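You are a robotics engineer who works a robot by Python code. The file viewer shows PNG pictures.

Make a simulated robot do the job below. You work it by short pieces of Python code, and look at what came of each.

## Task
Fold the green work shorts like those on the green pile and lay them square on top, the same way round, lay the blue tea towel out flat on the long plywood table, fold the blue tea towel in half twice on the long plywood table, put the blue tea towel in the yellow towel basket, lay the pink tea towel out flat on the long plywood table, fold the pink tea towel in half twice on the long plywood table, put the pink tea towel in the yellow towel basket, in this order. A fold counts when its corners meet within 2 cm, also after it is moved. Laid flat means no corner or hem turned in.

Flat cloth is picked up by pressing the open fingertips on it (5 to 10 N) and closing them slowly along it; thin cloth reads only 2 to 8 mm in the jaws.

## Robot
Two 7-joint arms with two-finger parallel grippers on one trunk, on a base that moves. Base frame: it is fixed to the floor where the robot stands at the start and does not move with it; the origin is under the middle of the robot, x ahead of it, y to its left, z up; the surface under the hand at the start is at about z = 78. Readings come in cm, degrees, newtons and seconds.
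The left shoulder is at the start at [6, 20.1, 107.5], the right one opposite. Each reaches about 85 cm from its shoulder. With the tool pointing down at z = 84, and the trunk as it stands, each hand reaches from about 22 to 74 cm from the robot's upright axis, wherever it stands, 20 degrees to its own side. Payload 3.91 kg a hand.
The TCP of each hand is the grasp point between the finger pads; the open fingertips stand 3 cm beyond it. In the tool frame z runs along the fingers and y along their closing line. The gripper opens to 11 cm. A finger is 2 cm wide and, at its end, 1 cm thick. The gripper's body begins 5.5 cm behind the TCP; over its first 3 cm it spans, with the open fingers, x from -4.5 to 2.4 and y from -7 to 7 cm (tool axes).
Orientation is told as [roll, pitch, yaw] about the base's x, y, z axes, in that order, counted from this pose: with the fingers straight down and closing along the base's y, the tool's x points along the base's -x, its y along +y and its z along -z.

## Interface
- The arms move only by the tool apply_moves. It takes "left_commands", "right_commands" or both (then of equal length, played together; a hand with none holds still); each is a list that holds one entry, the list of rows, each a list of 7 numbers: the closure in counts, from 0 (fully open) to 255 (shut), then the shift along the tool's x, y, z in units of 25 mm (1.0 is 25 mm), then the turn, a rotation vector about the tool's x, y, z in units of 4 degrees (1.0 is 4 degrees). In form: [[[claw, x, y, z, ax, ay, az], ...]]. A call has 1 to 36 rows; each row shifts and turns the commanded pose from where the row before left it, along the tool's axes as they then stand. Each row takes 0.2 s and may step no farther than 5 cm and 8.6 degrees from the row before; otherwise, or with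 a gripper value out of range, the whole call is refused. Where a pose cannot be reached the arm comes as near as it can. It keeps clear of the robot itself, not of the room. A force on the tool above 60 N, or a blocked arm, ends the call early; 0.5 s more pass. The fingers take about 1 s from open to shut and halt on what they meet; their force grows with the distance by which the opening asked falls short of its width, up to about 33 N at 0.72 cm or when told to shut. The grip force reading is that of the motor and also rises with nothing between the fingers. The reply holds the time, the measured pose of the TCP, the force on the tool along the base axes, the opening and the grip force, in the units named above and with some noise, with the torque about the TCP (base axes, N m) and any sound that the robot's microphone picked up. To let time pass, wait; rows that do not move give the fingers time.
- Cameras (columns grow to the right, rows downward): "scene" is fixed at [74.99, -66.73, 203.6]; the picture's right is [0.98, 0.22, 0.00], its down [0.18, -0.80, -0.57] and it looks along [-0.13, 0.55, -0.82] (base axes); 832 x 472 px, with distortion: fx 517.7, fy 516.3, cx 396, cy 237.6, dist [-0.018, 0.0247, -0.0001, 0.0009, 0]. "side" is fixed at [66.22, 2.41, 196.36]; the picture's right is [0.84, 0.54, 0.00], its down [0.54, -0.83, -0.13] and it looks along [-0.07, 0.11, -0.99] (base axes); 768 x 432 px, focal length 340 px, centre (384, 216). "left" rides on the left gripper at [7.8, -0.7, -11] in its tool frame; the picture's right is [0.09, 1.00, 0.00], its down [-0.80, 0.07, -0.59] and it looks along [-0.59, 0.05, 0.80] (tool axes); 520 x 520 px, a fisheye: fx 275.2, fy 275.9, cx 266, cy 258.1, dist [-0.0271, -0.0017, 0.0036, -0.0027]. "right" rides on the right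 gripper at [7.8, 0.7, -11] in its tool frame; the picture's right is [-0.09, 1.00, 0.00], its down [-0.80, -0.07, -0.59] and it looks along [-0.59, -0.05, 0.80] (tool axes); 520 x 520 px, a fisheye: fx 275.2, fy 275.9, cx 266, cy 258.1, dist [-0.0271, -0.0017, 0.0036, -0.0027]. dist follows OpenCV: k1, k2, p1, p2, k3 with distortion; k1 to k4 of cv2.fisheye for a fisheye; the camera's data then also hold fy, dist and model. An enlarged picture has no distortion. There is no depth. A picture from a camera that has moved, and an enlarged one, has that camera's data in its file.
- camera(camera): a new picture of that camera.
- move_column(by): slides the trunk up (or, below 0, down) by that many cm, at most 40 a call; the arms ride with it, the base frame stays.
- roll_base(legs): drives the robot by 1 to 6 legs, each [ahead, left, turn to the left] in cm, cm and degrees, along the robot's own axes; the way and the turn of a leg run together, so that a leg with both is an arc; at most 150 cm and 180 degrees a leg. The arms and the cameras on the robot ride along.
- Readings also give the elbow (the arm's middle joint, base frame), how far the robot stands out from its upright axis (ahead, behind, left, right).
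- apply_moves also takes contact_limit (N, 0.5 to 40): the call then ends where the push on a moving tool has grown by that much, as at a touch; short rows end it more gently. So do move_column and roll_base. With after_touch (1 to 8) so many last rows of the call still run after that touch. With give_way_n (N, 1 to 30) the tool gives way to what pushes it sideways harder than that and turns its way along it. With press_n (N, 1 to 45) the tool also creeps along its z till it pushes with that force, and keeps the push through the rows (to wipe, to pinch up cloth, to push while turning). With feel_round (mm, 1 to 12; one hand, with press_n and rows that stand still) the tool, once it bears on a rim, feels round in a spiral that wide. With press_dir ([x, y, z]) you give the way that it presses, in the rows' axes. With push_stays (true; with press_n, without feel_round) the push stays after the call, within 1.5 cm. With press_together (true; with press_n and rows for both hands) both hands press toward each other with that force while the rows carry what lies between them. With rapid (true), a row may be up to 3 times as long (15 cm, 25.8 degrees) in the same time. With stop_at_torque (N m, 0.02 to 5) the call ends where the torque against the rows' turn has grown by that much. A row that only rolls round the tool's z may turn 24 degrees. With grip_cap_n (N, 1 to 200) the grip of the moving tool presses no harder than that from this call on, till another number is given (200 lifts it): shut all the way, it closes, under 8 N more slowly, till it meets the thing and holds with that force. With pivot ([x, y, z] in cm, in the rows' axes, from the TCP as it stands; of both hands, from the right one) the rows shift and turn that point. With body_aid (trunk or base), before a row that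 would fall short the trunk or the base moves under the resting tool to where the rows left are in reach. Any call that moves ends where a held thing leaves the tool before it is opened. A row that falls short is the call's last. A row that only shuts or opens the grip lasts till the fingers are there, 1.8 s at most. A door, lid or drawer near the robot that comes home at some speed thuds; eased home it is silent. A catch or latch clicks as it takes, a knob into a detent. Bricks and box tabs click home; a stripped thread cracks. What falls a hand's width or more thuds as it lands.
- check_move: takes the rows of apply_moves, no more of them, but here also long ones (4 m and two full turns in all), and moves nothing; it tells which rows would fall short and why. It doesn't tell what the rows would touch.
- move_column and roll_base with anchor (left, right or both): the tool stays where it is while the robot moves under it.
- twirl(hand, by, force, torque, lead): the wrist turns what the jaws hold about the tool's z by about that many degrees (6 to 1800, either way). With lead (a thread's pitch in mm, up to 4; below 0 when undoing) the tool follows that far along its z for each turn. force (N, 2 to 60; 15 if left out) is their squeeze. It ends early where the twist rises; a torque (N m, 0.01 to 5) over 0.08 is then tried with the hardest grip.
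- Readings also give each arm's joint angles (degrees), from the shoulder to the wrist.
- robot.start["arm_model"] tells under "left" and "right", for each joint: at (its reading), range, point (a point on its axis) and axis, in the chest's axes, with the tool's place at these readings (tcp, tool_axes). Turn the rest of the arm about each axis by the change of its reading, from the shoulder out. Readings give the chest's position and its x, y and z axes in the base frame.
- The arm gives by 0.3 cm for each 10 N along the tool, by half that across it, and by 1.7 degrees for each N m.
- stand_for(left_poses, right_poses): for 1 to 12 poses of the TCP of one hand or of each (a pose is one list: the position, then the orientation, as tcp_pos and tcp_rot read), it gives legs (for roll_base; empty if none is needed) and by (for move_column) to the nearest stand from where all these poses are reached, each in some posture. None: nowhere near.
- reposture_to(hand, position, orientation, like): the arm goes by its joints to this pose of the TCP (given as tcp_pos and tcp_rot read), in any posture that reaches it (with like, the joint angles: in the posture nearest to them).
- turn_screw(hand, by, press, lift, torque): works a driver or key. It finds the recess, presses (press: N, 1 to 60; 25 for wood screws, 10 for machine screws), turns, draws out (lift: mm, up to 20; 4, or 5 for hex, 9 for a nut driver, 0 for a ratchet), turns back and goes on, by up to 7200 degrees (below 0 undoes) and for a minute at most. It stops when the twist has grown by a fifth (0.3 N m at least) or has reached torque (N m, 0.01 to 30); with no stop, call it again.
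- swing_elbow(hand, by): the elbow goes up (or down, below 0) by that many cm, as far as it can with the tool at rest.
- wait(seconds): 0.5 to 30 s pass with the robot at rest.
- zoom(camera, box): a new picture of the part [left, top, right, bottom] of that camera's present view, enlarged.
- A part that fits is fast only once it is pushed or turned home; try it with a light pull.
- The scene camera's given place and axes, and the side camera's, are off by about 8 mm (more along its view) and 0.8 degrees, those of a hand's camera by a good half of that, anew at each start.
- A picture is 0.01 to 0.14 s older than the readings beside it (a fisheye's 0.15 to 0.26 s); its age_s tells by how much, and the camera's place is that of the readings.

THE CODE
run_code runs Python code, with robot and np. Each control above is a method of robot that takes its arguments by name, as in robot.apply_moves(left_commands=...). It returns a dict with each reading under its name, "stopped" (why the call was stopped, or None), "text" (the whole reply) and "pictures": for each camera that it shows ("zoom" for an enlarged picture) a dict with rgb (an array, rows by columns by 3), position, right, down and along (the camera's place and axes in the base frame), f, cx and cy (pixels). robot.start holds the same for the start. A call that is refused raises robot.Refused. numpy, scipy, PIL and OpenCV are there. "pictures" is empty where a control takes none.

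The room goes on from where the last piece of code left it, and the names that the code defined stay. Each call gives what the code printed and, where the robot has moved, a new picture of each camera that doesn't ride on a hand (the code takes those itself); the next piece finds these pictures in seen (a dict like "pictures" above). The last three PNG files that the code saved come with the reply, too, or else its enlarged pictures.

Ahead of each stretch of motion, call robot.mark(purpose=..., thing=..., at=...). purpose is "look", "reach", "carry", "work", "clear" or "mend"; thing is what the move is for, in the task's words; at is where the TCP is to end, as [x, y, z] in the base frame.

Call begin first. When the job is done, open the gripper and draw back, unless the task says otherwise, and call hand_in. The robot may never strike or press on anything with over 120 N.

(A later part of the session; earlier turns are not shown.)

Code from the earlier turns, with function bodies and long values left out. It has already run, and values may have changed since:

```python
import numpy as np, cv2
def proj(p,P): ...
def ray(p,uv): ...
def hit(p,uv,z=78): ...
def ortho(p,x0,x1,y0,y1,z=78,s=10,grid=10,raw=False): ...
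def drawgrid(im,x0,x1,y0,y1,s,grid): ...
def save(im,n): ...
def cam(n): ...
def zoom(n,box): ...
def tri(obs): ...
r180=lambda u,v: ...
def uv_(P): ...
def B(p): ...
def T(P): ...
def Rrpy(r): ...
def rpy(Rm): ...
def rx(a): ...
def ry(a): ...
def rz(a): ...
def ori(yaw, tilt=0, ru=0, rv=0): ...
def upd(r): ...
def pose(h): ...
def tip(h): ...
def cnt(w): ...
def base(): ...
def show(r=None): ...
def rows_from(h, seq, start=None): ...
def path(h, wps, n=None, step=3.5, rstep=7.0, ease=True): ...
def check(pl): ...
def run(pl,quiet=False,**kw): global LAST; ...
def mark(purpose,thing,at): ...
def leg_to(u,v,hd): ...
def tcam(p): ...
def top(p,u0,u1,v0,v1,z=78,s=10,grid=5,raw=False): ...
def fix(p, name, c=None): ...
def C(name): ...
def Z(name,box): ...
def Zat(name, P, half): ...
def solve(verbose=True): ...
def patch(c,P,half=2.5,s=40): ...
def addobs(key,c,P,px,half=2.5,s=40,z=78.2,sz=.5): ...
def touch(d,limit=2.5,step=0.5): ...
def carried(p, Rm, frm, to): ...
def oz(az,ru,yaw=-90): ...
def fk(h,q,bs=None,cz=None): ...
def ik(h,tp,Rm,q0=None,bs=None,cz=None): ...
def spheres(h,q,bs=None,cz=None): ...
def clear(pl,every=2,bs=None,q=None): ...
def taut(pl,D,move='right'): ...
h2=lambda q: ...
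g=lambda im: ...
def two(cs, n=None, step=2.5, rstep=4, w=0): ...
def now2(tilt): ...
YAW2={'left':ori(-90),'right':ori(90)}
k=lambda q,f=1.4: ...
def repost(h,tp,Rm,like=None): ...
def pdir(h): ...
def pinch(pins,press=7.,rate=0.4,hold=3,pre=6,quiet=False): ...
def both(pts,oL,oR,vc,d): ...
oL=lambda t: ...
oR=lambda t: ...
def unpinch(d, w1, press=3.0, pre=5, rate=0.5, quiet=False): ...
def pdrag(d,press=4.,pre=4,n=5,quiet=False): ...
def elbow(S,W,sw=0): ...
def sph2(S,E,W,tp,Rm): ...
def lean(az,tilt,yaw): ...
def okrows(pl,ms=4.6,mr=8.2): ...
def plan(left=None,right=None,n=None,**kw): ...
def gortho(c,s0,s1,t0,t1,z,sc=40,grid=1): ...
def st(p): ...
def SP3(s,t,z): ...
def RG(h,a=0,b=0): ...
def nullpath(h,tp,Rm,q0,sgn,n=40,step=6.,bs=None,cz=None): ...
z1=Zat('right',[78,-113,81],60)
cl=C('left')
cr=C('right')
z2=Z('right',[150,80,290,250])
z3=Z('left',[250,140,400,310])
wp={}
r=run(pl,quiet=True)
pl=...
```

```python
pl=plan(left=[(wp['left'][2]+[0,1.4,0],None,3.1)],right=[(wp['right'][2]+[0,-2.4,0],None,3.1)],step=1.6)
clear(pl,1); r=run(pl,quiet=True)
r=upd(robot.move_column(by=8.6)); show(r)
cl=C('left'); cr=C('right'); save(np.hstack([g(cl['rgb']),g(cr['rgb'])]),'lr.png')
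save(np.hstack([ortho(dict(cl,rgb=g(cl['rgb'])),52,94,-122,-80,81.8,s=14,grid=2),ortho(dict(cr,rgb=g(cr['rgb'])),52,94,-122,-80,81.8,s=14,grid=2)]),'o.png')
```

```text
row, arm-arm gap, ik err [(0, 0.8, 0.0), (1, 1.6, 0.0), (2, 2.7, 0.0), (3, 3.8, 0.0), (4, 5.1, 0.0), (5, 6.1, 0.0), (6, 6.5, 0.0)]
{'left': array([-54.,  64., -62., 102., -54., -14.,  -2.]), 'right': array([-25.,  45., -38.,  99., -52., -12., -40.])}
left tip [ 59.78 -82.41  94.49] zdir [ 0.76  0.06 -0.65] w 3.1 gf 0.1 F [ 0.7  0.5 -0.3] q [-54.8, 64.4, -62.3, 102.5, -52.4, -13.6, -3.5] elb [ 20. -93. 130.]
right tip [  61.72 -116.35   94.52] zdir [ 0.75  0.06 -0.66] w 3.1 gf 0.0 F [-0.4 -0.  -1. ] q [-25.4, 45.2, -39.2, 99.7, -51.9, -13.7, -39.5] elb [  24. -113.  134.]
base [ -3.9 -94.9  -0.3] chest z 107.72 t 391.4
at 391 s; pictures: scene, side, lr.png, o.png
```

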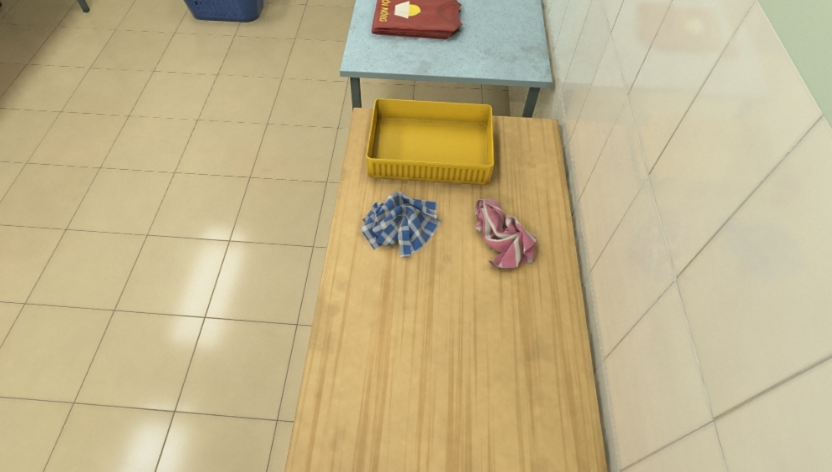

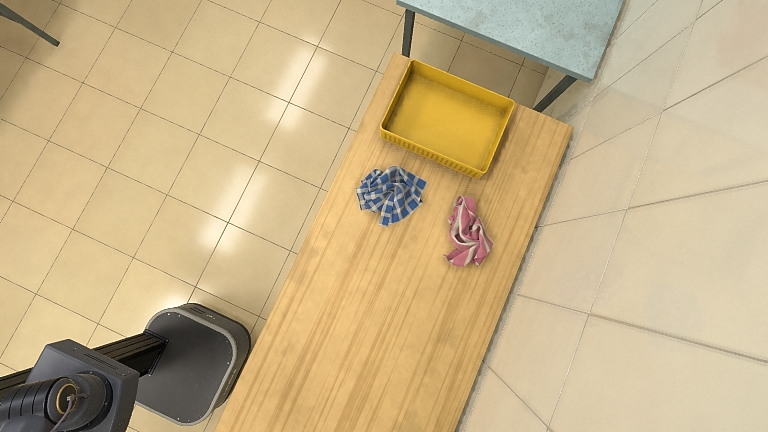

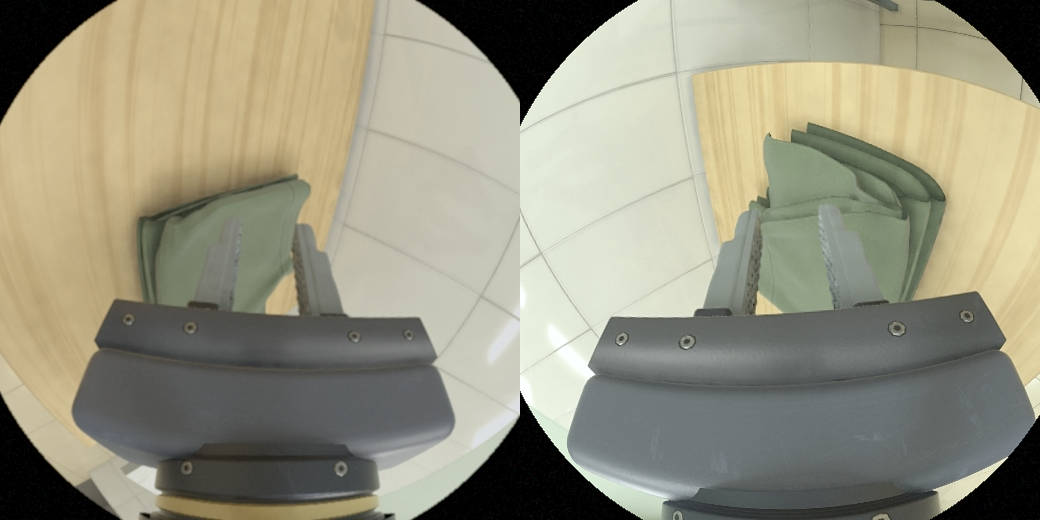

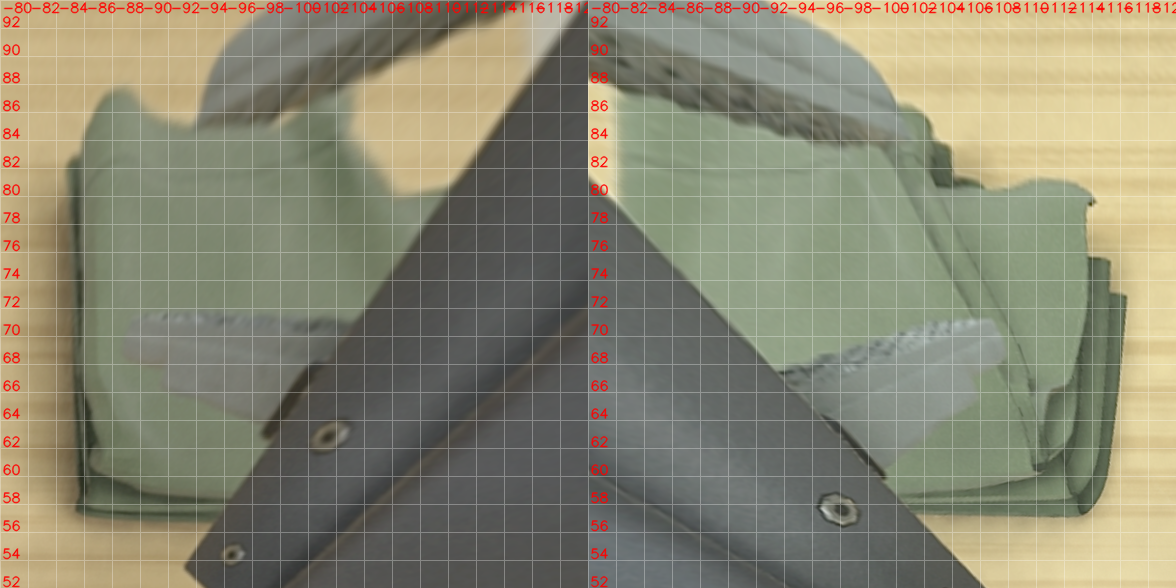

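```python
mark('reach','green work shorts: outer hem corner',[80,-120,86])
r=upd(robot.roll_base(legs=[leg_to(15.5,-100,0)])); show(r)
cl=C('left'); cr=C('right')
save(np.hstack([ortho(dict(cl,rgb=g(cl['rgb'])),52,94,-122,-80,81.8,s=14,grid=2),ortho(dict(cr,rgb=g(cr['rgb'])),52,94,-122,-80,81.8,s=14,grid=2)]),'o.png')
z2=Zat('right',[77,-113,81.5],45); z3=Zat('left',[79,-87,81.5],45); save(np.hstack([g(z3['rgb']),g(z2['rgb'])]),'z.png')
RA=ry(-12)@rx(32)@YAW2['right']; LA=ry(-15)@rx(-15)@YAW2['left']
for h,p,Rm,q0 in(('right',(80,-120,87),RA,[0,55,5,60,-30,55,-55]),('left',(82,-85,90),LA,[0,55,5,60,-30,55,-55])):
    q,e=ik(h,p,Rm,q0); print(h,np.round(q),e,np.round(fk(h,q)[2][3]))
```

```text
left tip [ 78.98 -86.99  94.51] zdir [ 0.75  0.07 -0.65] w 3.1 gf 0.1 F [ 0.5  0.4 -0.8] q [-54.7, 64.2, -62.2, 102.4, -52.5, -13.5, -3.5] elb [ 39. -98. 130.]
right tip [  81.13 -120.95   94.55] zdir [ 0.75  0.06 -0.66] w 3.1 gf 0.1 F [-0.4  0.4 -1.2] q [-25.3, 45.1, -39.1, 99.7, -52.0, -13.6, -39.4] elb [  43. -118.  134.]
base [ 15.5 -99.8   0.1] chest z 107.72 t 393.4
right [ 28.  61.  32.  61. -16.  55. -99.] 0.002369474929412121 [  48. -138.  118.]
left [  9.  56.  19.  64. -27.  49. -79.] 0.0012636366188780446 [ 49. -69. 124.]
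at 393 s; pictures: scene, side, o.png, z.png
```

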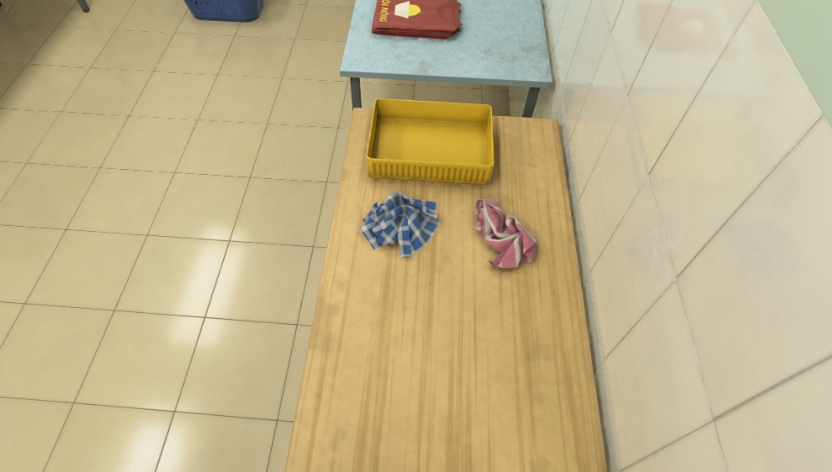

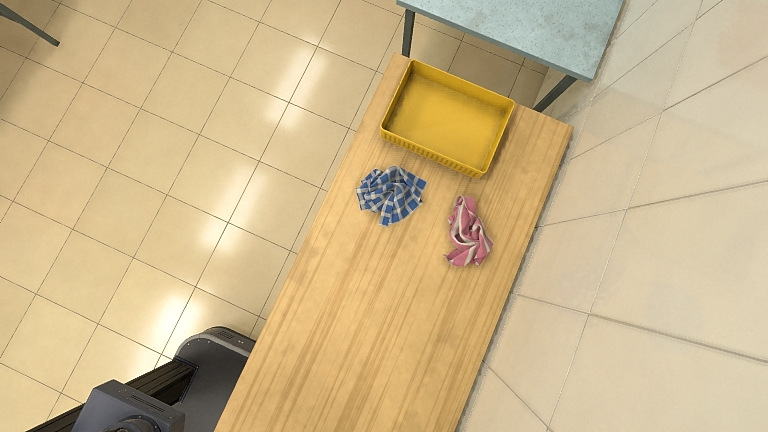

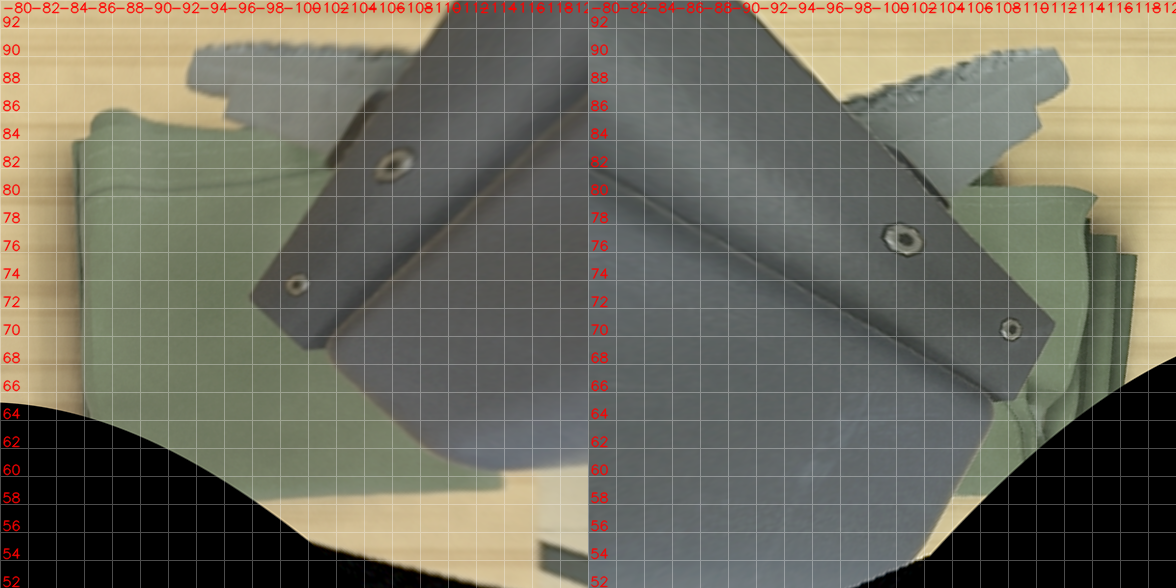

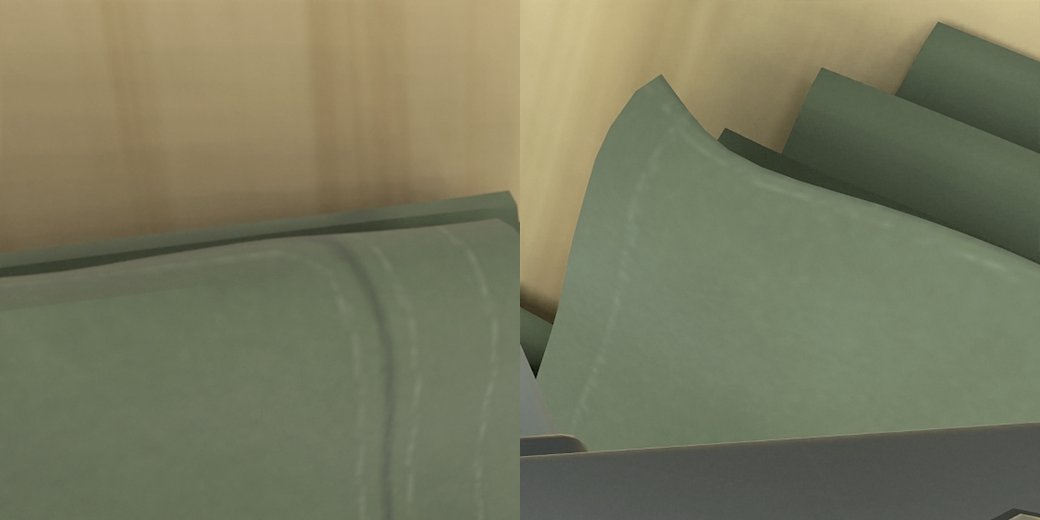

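```python
qr,_=ik('right',(80,-120,88),RA,[0,55,5,60,-30,55,-55]); ql,_=ik('left',(82,-85,91),LA,[0,55,5,60,-30,55,-55])
r=repost('right',(80,-120,88),RA,qr)
mark('reach','green work shorts: waist corner',[82,-85,91])
r=repost('left',(82,-85,91),LA,ql)
cl=C('left'); cr=C('right'); save(np.hstack([g(cl['rgb']),g(cr['rgb'])]),'lr.png')
z2=Zat('right',[77,-113,81.5],50); z3=Zat('left',[78,-87,81.5],50); save(np.hstack([g(z3['rgb']),g(z2['rgb'])]),'z.png')
```

```text
left tip [ 78.96 -87.01  94.54] zdir [ 0.76  0.07 -0.65] w 3.1 gf 0.2 F [ 0.5  0.6 -0.3] q [-54.8, 64.4, -62.4, 102.5, -52.4, -13.7, -3.5] elb [ 39. -98. 130.]
right tip [  79.98 -120.02   88.06] zdir [ 0.17  0.53 -0.83] w 3.1 gf 0.0 F [-1.  -0.1 -2.6] q [27.8, 59.5, 32.0, 62.2, -15.8, 55.5, -98.9] elb [  47. -138.  119.]
base [ 15.5 -99.8   0.1] chest z 107.78 t 396.0
left tip [ 82.   -84.93  90.99] zdir [ 0.25 -0.26 -0.93] w 3.1 gf 0.1 F [-0.1 -0.2 -0.2] q [7.9, 54.6, 18.0, 65.3, -25.6, 49.1, -79.0] elb [ 48. -69. 125.]
right tip [  79.99 -120.07   88.01] zdir [ 0.17  0.53 -0.83] w 3.1 gf 0.1 F [-1.  -0.5 -2.6] q [27.9, 59.5, 31.9, 62.3, -15.8, 55.5, -98.9] elb [  47. -138.  119.]
base [ 15.5 -99.8   0.1] chest z 107.8 t 399.3
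at 399 s; pictures: scene, side, lr.png, z.png
```

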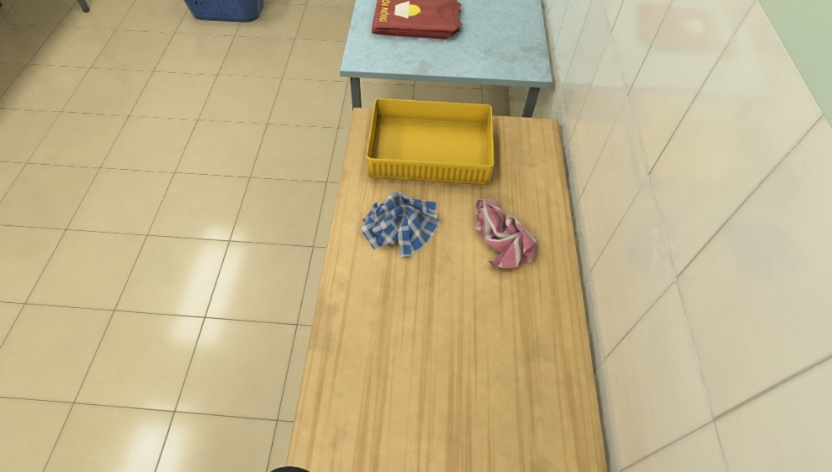

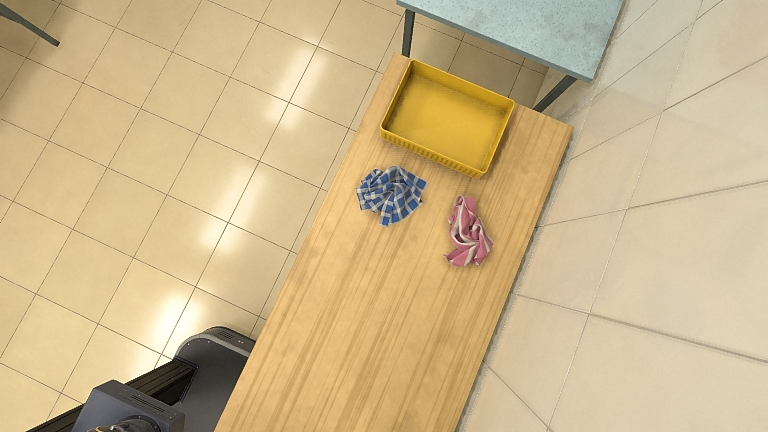

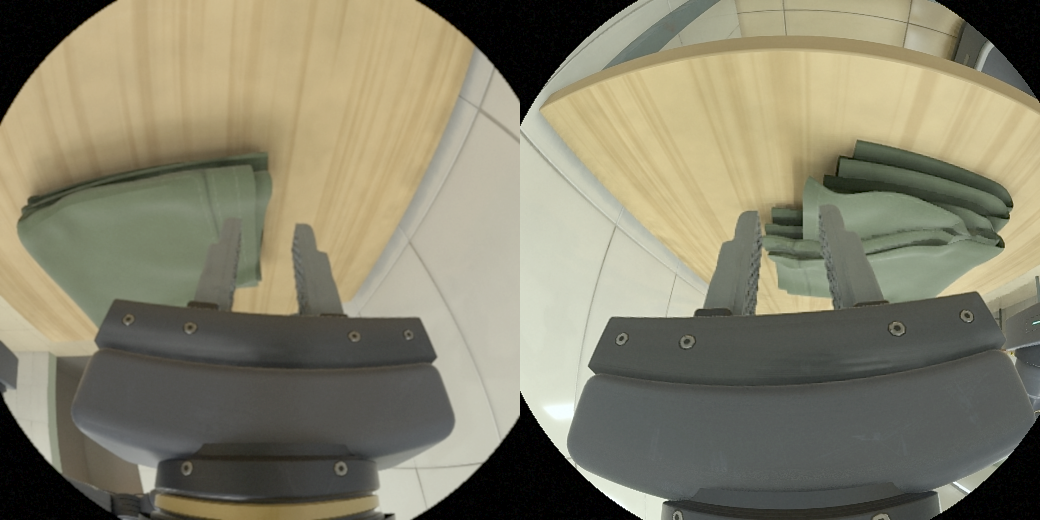

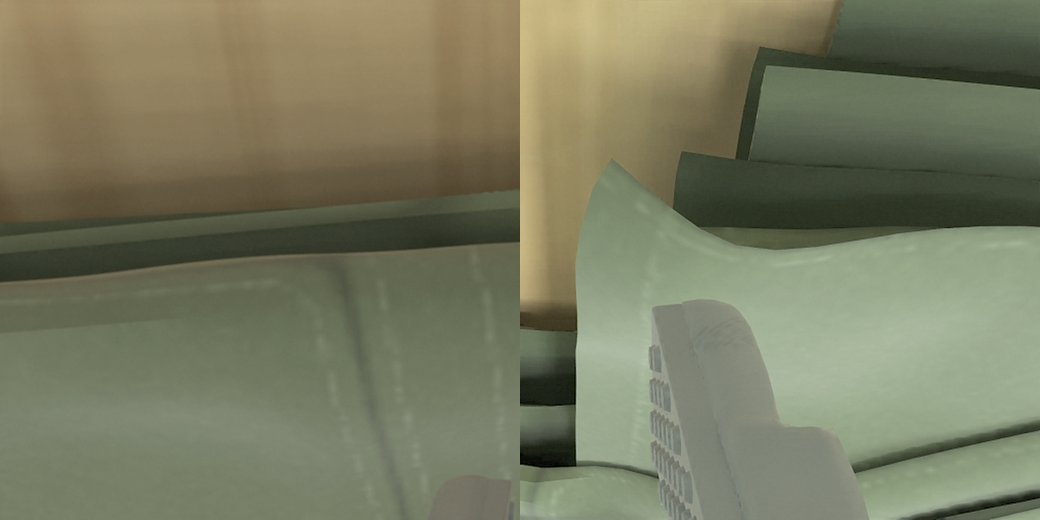

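```python
zr=Z('right',[230,110,500,330]); save(cv2.resize(g(zr['rgb']),None,fx=2,fy=2,interpolation=cv2.INTER_CUBIC),'z.png')
z4=Zat('right',[76,-113.5,82],24); save(np.clip((z4['rgb']/255.)**0.55*255,0,255).astype(np.uint8),'z2.png')
print(z4['position'] if 'position' in z4 else z4.keys())
```

```text
[  78.35263941 -133.15661132   94.90599493]
at 399 s; pictures: z.png, z2.png
```

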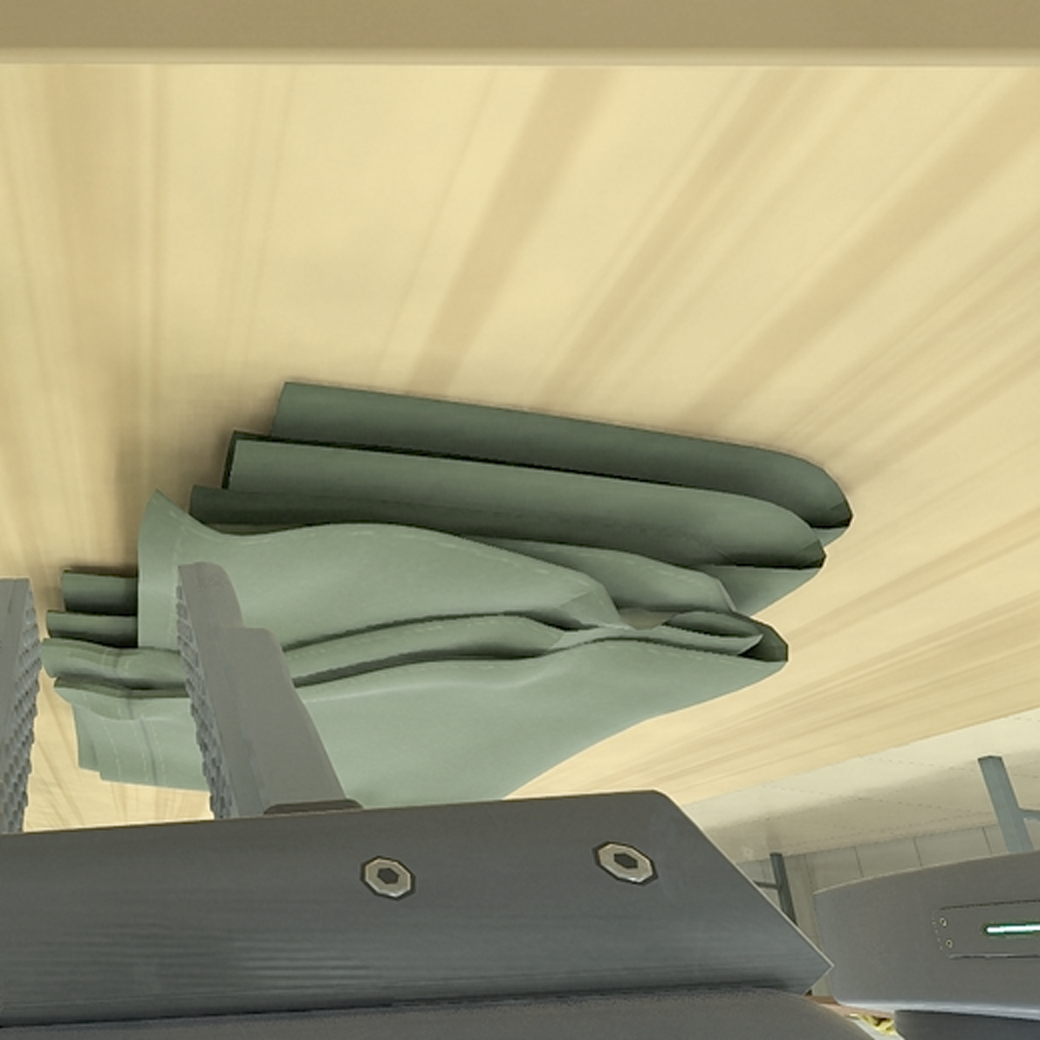

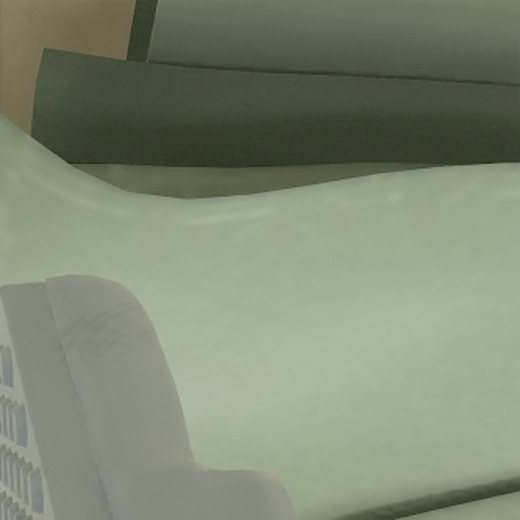

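```python
for px in((70,163),(250,165),(430,164)): print('sliver',[np.round(hit(z4,px,z),1) for z in(80.6,81.1,81.6)])
for px in((460,537),(600,548),(700,575)): print('lowest edge',[np.round(hit(zr,(px[0]/2,px[1]/2),z),1) for z in(81.1,81.6)])
print('ref top corner',[np.round(hit(z4,(45,48),z),1) for z in(80,80.5,81)])
z2b=Zat('right',[77,-113,81.5],50)
print('upper corner',tri([(z2,(611-520,159)),(z1,(0,0))]) if 0 else '')
print([np.round(hit(z2,(611-520,159),z),1) for z in(80.5,81,81.5,82)])
zl=Zat('left',[78,-112,81.5],40); save(g(zl['rgb']),'zl.png')
zw=Zat('right',[84,-103,82],26); save(g(zw['rgb']),'zw.png')
zlw=Zat('left',[84,-100,82],40); save(g(zlw['rgb']),'zlw.png')
```

```text
sliver [array([  78.2, -113.4,   80.6]), array([  78.2, -114. ,   81.1]), array([  78.2, -114.7,   81.6])]
sliver [array([  76.1, -113.6,   80.6]), array([  76.2, -114.3,   81.1]), array([  76.3, -115. ,   81.6])]
sliver [array([  74.1, -113.9,   80.6]), array([  74.3, -114.6,   81.1]), array([  74.4, -115.2,   81.6])]
lowest edge [array([  70. , -114.4,   81.1]), array([  70.3, -115.1,   81.6])]
lowest edge [array([  65.8, -114.4,   81.1]), array([  66.3, -115.1,   81.6])]
lowest edge [array([  62.3, -113.4,   81.1]), array([  62.8, -114.1,   81.6])]
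ref top corner [array([  78.7, -114.7,   80. ]), array([  78.7, -115.3,   80.5]), array([  78.6, -115.9,   81. ])]
upper corner 
[array([  79.9, -114.9,   80.5]), array([  79.8, -115.6,   81. ]), array([  79.8, -116.2,   81.5]), array([  79.7, -116.8,   82. ])]
at 399 s; pictures: zl.png, zw.png, zlw.png
```

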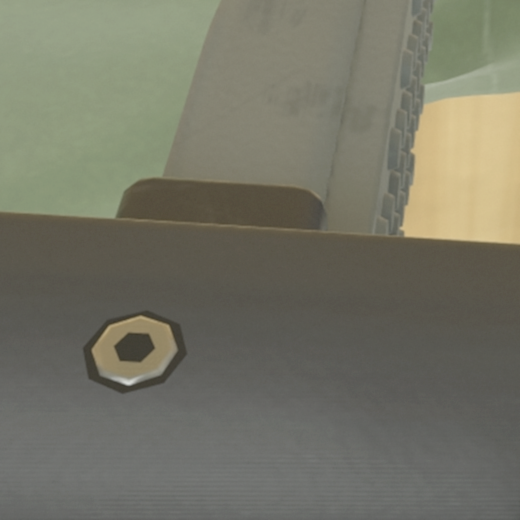

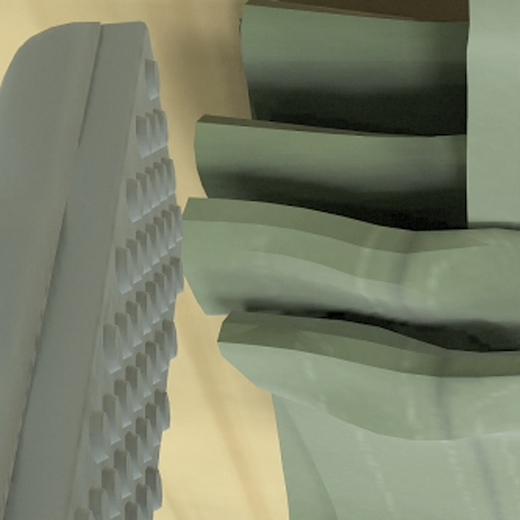

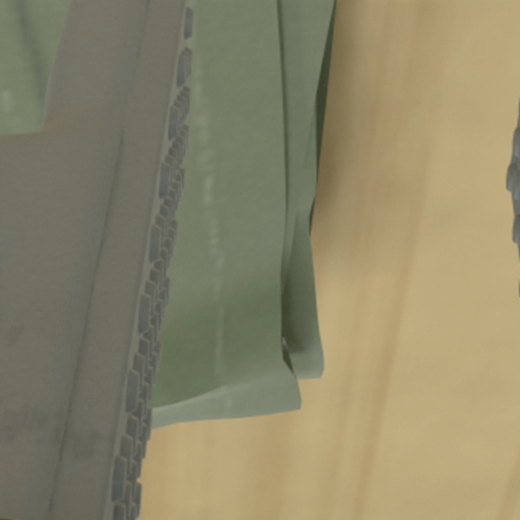

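```python
RB=rz(-12)@rx(60)@YAW2['right']
mark('reach','green work shorts: outer hem corner',[78.5,-120.5,83.5])
pl=plan(right=[((78.2,-120.8,83.6),RB,6.5)],step=2,rstep=6); print(check(pl)['text'][:200])
r=run(pl)
cr=C('right'); save(g(cr['rgb']),'r.png'); print(cr['position'])
z5=Zat('right',[77.5,-114.5,81.5],42); save(np.clip((cv2.resize(z5['rgb'],None,fx=2,fy=2,interpolation=cv2.INTER_CUBIC)/255.)**0.55*255,0,255).astype(np.uint8),'z2.png')
```

```text
8 rows: every row is in reach
every row is in reach
left tip [ 82.   -84.92  90.97] zdir [ 0.25 -0.26 -0.93] w 3.1 gf 0.0 F [ 0.   0.2 -0.4] q [7.9, 54.6, 18.0, 65.4, -25.6, 49.0, -78.9] elb [ 48. -69. 125.]
right tip [  78.23 -120.75   83.61] zdir [ 0.18  0.85 -0.5 ] w 6.6 gf 0.0 F [-1.8 -1.  -4.2] q [42.1, 74.5, 42.4, 54.9, -0.4, 63.5, -105.8] elb [  46. -143.  109.]
base [ 15.5 -99.8   0.1] chest z 107.8 t 401.7
[  75.00344928 -135.26047813   83.63493565]
at 402 s; pictures: scene, side, r.png, z2.png
```

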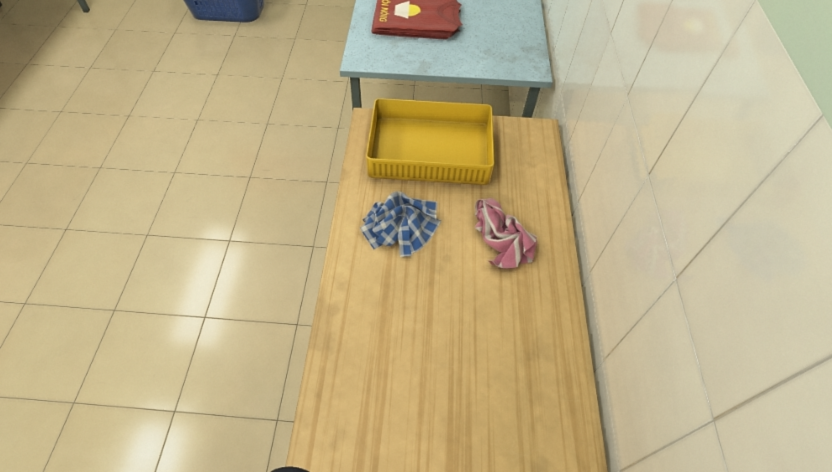

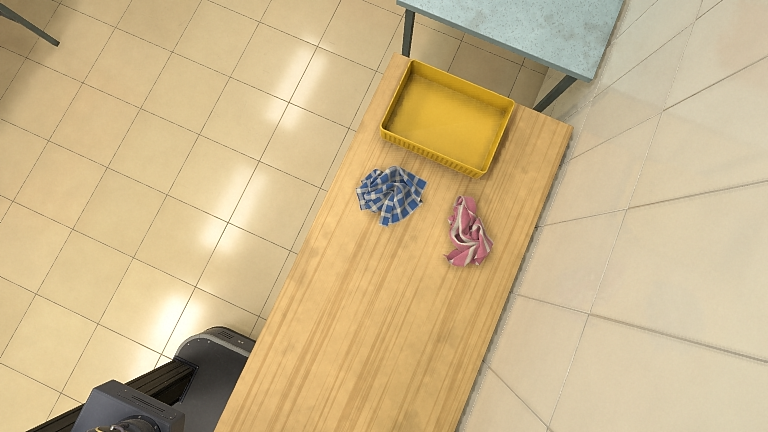

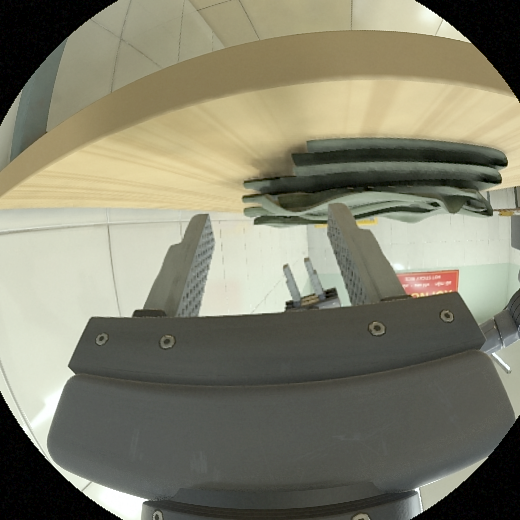

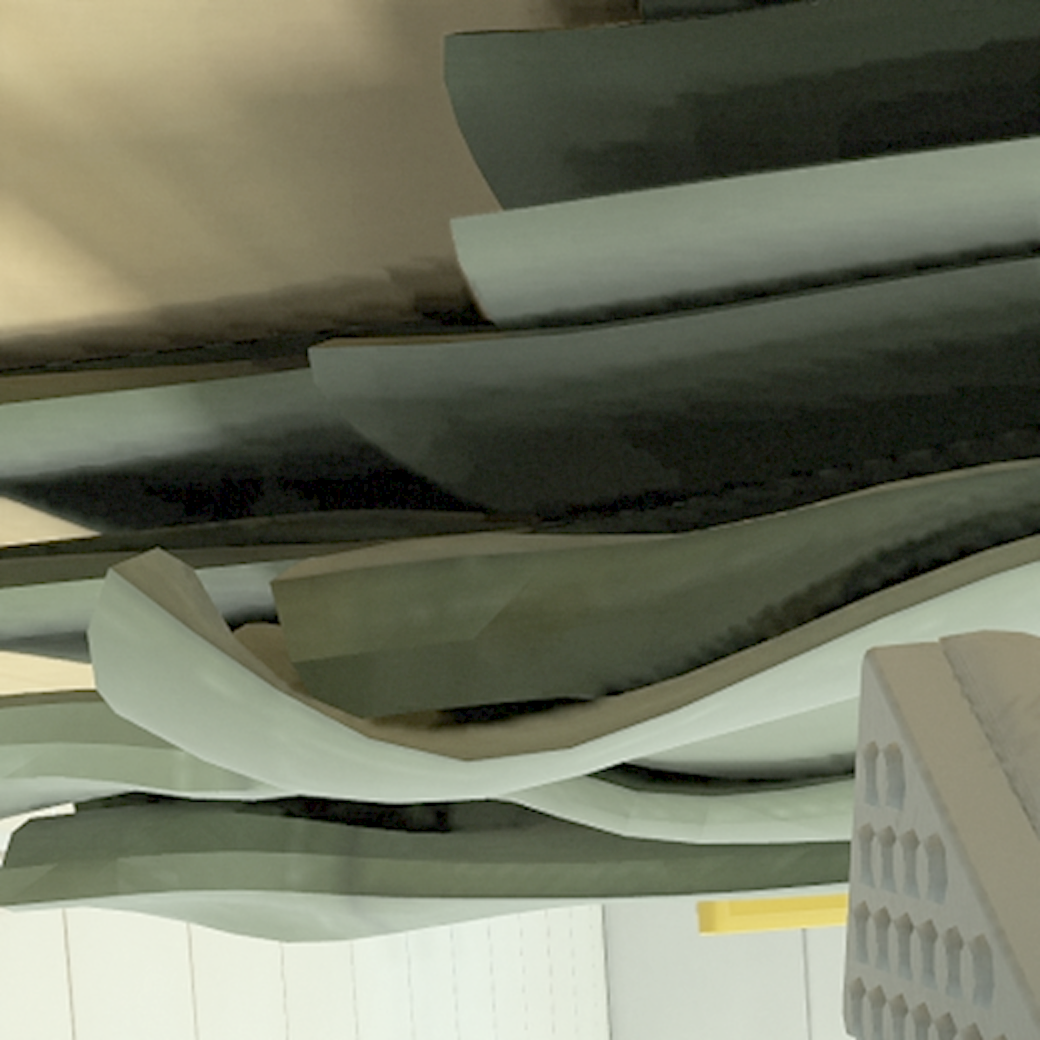

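```python
U=tri([(z2,(611-520,159)),(z5,(79,274))]); print('upper',U)
print('ref',tri([(z4,(45,48)),(z5,(154.5,173))]))
def raypts(c,px,vs):
    a=hit(c,px,70.); o=np.array(c['position']); return [np.round(o+(a-o)*(v-o[1])/(a[1]-o[1]),2) for v in vs]
print('lower',raypts(z5,(136,292),(-113.5,-114,-114.5,-115)))
print('lower edge u~76',raypts(z5,(250,268),(-113.5,-114,-114.5,-115)))
print('arch',raypts(z5,(235,380),(-114.5,-115,-115.5)))
print('waist',tri([(zw,(188,199)),(zlw,(323,377))]),tri([(zw,(230,312)),(zlw,(301,408))]))
```

```text
upper (array([  79.64938189, -115.89701396,   81.31252677]), [0.15, 0.15])
ref (array([  78.66421326, -114.69126327,   80.01947987]), [0.0, 0.0])
lower [array([  79.26, -113.5 ,   81.4 ]), array([  79.16, -114.  ,   81.45]), array([  79.06, -114.5 ,   81.5 ]), array([  78.96, -115.  ,   81.55])]
lower edge u~76 [array([  77.64, -113.5 ,   81.24]), array([  77.58, -114.  ,   81.29]), array([  77.52, -114.5 ,   81.35]), array([  77.45, -115.  ,   81.4 ])]
arch [array([  77.81, -114.5 ,   82.78]), array([  77.74, -115.  ,   82.8 ]), array([  77.68, -115.5 ,   82.82])]
waist (array([  85.35963566, -104.67517369,   81.74613967]), [0.24, 0.24]) (array([  84.51621445, -103.50731485,   83.16803142]), [0.19, 0.19])
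at 402 s; pictures: none, as the robot has not moved
```

```python
print('arch',tri([(z4,(150,196)),(z5,(235,378))]),tri([(z4,(110,186)),(z5,(215,376))]),tri([(z4,(190,198)),(z5,(270,374))]))
z6=Zat('right',[84,-104,82.3],26); save(np.clip((cv2.resize(z6['rgb'],None,fx=2,fy=2,interpolation=cv2.INTER_CUBIC)/255.)**0.6*255,0,255).astype(np.uint8),'z2.png')
print(proj(z6,[85.36,-104.68,81.75])*2,proj(z6,[84.5,-103.5,83.17])*2)
```

```text
arch (array([  77.49563981, -116.07165267,   82.85133877]), [0.1, 0.1]) (array([  77.82873235, -116.04037587,   82.77914538]), [0.02, 0.02]) (array([  77.07787676, -116.06525603,   82.83765042]), [0.09, 0.09])
[348.87012924 482.7005969 ] [505.3083288  647.24331884]
at 402 s; pictures: z2.png
```

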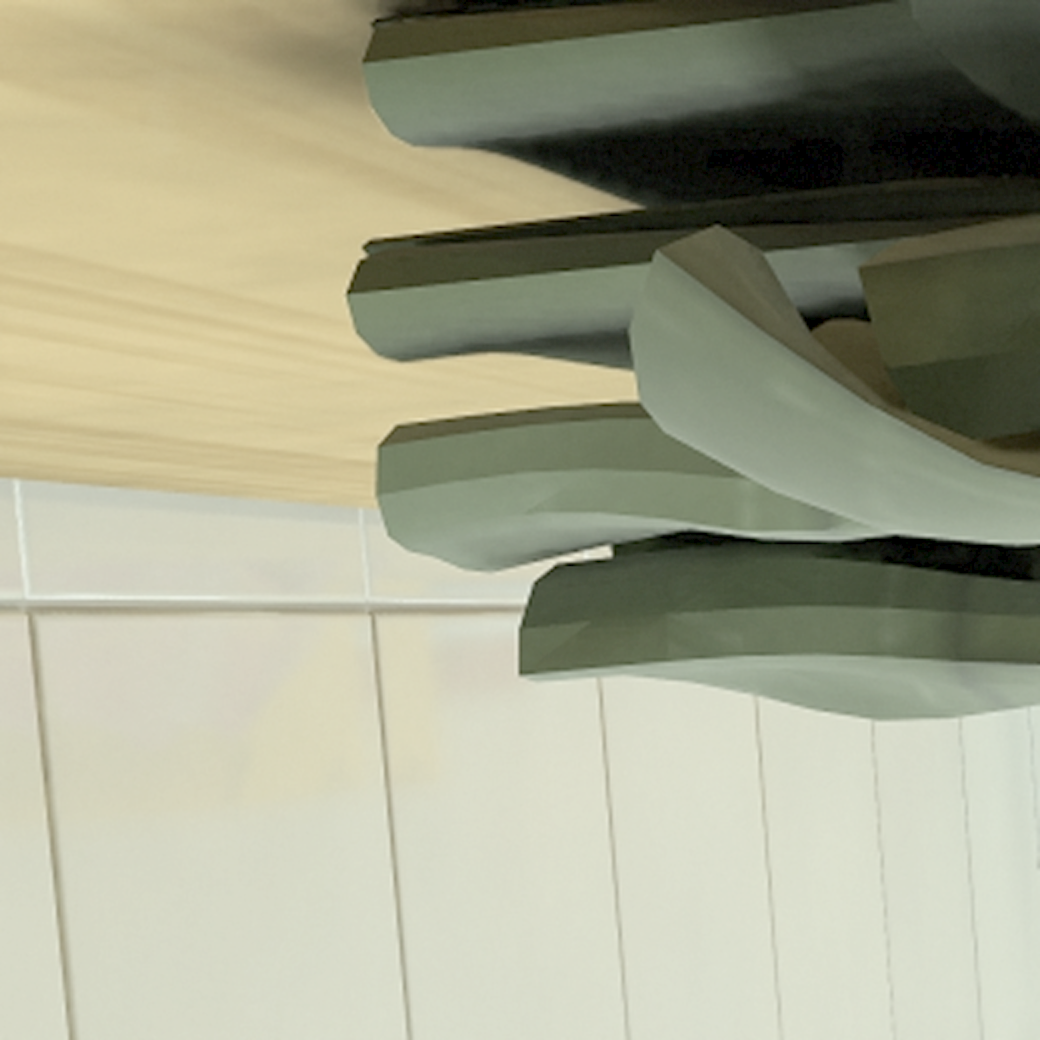

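```python
WL=tri([(zw,(188,199)),(z6,(199,212))]); WU=tri([(zw,(230,312)),(z6,(280,282))]); print(WL,WU,np.linalg.norm(WL[0]-WU[0]))
print('upper ridge',tri([(zw,(258,388)),(z6,(261,337))]),tri([(zw,(420,438)),(z6,(440,359))]))
print('lower ridge',tri([(zw,(215,314)),(z6,(242,285))]))
print('ref top waist',tri([(zw,(200,116)),(z6,(184,121))]))
```

```text
(array([  85.29475316, -103.69023912,   81.2257818 ]), [0.08, 0.08]) (array([  84.578673  , -101.72966234,   82.42818465]), [0.12, 0.12]) 2.4088181105973194
upper ridge (array([  84.43152679, -101.68581406,   83.54020031]), [0.48, 0.48]) (array([  81.3768792 , -101.5649146 ,   84.13256273]), [0.34, 0.34])
lower ridge (array([  85.02609471, -101.85874712,   82.47637666]), [0.1, 0.1])
ref top waist (array([  85.33422979, -103.90302507,   79.7366339 ]), [0.06, 0.06])
at 402 s; pictures: none, as the robot has not moved
```

```python
mark('work','green work shorts: square the outer hem corner',[77.3,-114.5,83.0])
pl=plan(right=[((77.8,-118.6,83.2),RB,0.3),((77.7,-117.0,83.0),RB,0.3)],n=7)
pl['right']+=[(np.array([77.7-0.4*f,-117.0+2.6*f,83.0]),RB,0.3) for f in np.linspace(0.15,1,6)]+[(np.array([77.3,-114.4,83.0]),RB,0.3)]
r=run(pl)
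z7=Zat('right',[77.5,-114.5,81.5],42); im1=np.clip((z7['rgb']/255.)**0.55*255,0,255).astype(np.uint8)
RC=rz(-12)@rx(48)@YAW2['right']
pl=plan(right=[((77.6,-116.4,83.9),RB,0.3),((79.5,-117.5,86.5),RC,0.3)],step=1.5); r=run(pl)
z8=Zat('right',[77.5,-114.5,81.5],36); im2=np.clip((z8['rgb']/255.)**0.55*255,0,255).astype(np.uint8)
save(np.hstack([im1,im2]),'z.png')
for P in(U[0],[79.1,-114.45,81.48]): print(proj(z7,P),proj(z8,P)+[520,0])
```

```text
left tip [ 82.   -84.91  90.97] zdir [ 0.25 -0.26 -0.93] w 3.1 gf 0.1 F [ 0.1  0.2 -0.5] q [7.9, 54.6, 18.0, 65.4, -25.6, 49.0, -78.9] elb [ 48. -69. 125.]
right tip [  77.31 -114.47   82.98] zdir [ 0.18  0.84 -0.5 ] w 0.28 gf 0.0 F [-1.6 -1.1 -4. ] q [39.9, 73.8, 42.2, 64.9, -0.3, 52.4, -103.7] elb [  46. -142.  110.]
base [ 15.5 -99.8   0.1] chest z 107.8 t 404.6
left tip [ 82.01 -84.95  90.98] zdir [ 0.25 -0.26 -0.93] w 3.1 gf 0.0 F [ 0.   0.1 -0.4] q [7.8, 54.6, 18.0, 65.4, -25.6, 49.0, -78.9] elb [ 49. -69. 125.]
right tip [  79.55 -117.46   86.55] zdir [ 0.15  0.73 -0.66] w 0.28 gf 0.1 F [-1.5 -0.3 -3.5] q [32.7, 66.4, 36.2, 59.3, -4.5, 57.9, -94.0] elb [  48. -140.  115.]
base [ 15.5 -99.8   0.1] chest z 107.8 t 406.3
[-17.66636992 268.30439713] [541.70003154 246.48065296]
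[100.24533635 294.50170085] [621.76593264 310.89179387]
at 406 s; pictures: scene, side, z.png
```

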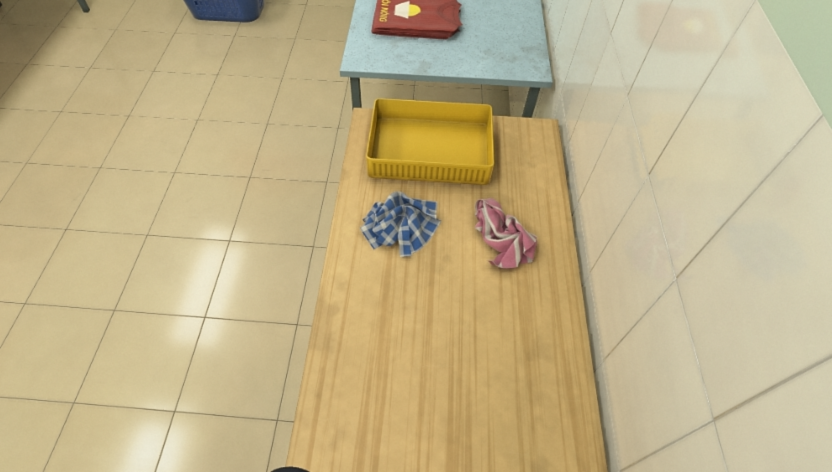

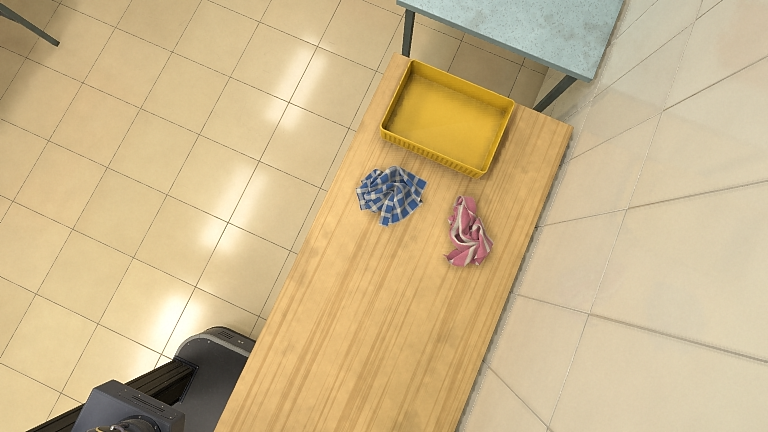

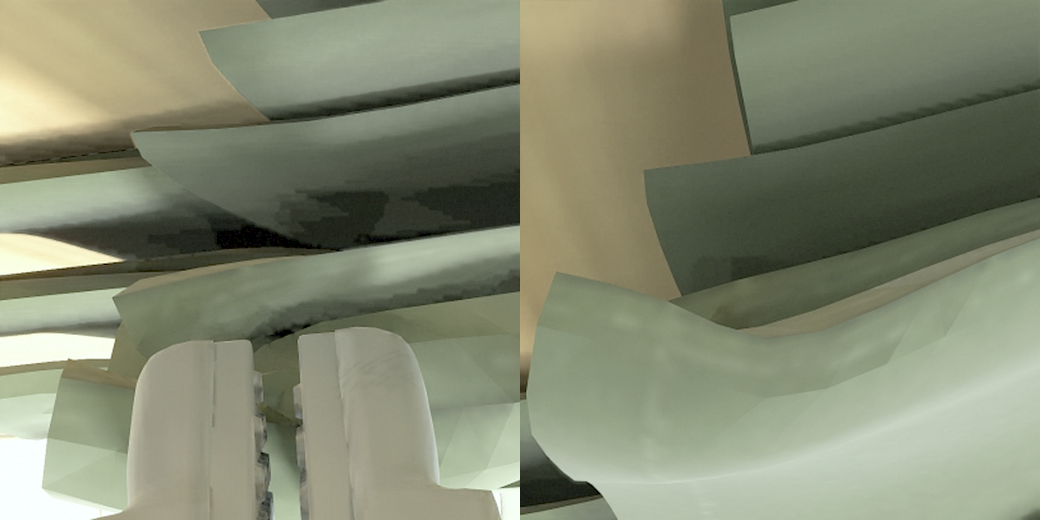

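```python
RW=ry(-9)@rx(8)@YAW2['right']
mark('reach','green work shorts: waist corner',[83.3,-101.8,85.2])
pl=plan(right=[((82,-108,87),ry(-9)@rx(22)@YAW2['right'],0.3),((83.3,-101.9,85.4),RW,0.3)],step=2.5,rstep=6)
pl2=dict(pl,left=[(tip('left'),pose('left')[1],3.1)]*len(pl['right'])); clear(pl2,3); print(check(pl)['text'][:200])
```

```text
row, arm-arm gap, ik err [(0, 29.3, 0.0), (3, 25.9, 0.0), (6, 17.1, 0.0), (9, 10.9, 0.0)]
{'left': array([  8.,  55.,  18.,  64., -26.,  50., -79.]), 'right': array([ -9.,  73.,  12.,  44., -29.,  59., -66.])}
10 rows: every row is in reach
every row is in reach
at 406 s; pictures: scene, side
```

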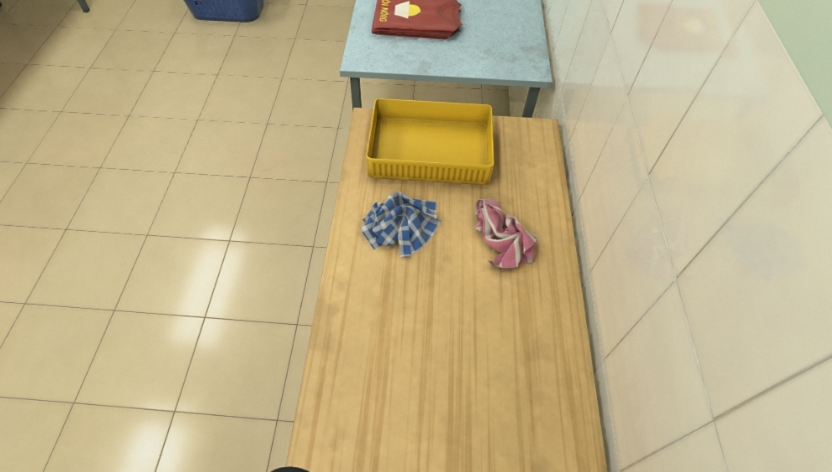

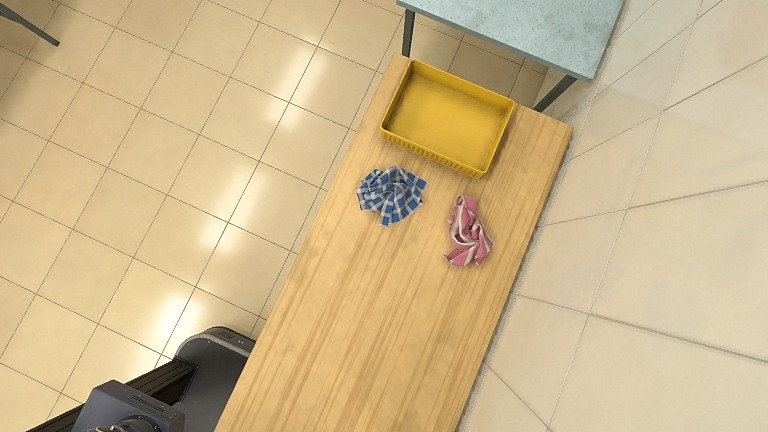

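```python
r=run(pl)
z9=Zat('right',[78.5,-114.5,81.5],36); z10=Zat('right',[84,-102.5,82.5],45)
save(np.hstack([g(z9['rgb']),g(z10['rgb'])]),'z.png')
cr=C('right'); save(ortho(dict(cr,rgb=g(cr['rgb'])),56,90,-120,-96,81.6,s=22,grid=2),'o.png')
zl=Zat('left',[84,-101.5,82.5],40); save(g(zl['rgb']),'zl.png')
```

```text
left tip [ 82.   -84.87  90.98] zdir [ 0.25 -0.26 -0.93] w 3.1 gf 0.1 F [-0.2 -0.3 -0.6] q [7.8, 54.5, 18.0, 65.4, -25.6, 48.9, -78.9] elb [ 48. -69. 125.]
right tip [  83.28 -101.84   85.27] zdir [ 0.16  0.13 -0.98] w 0.28 gf 0.0 F [-0.1  0.  -0.5] q [-9.5, 72.2, 10.5, 46.6, -28.4, 58.0, -65.0] elb [  53. -118.  119.]
base [ 15.5 -99.8   0.1] chest z 107.8 t 408.8
at 409 s; pictures: scene, side, z.png, o.png, zl.png
```

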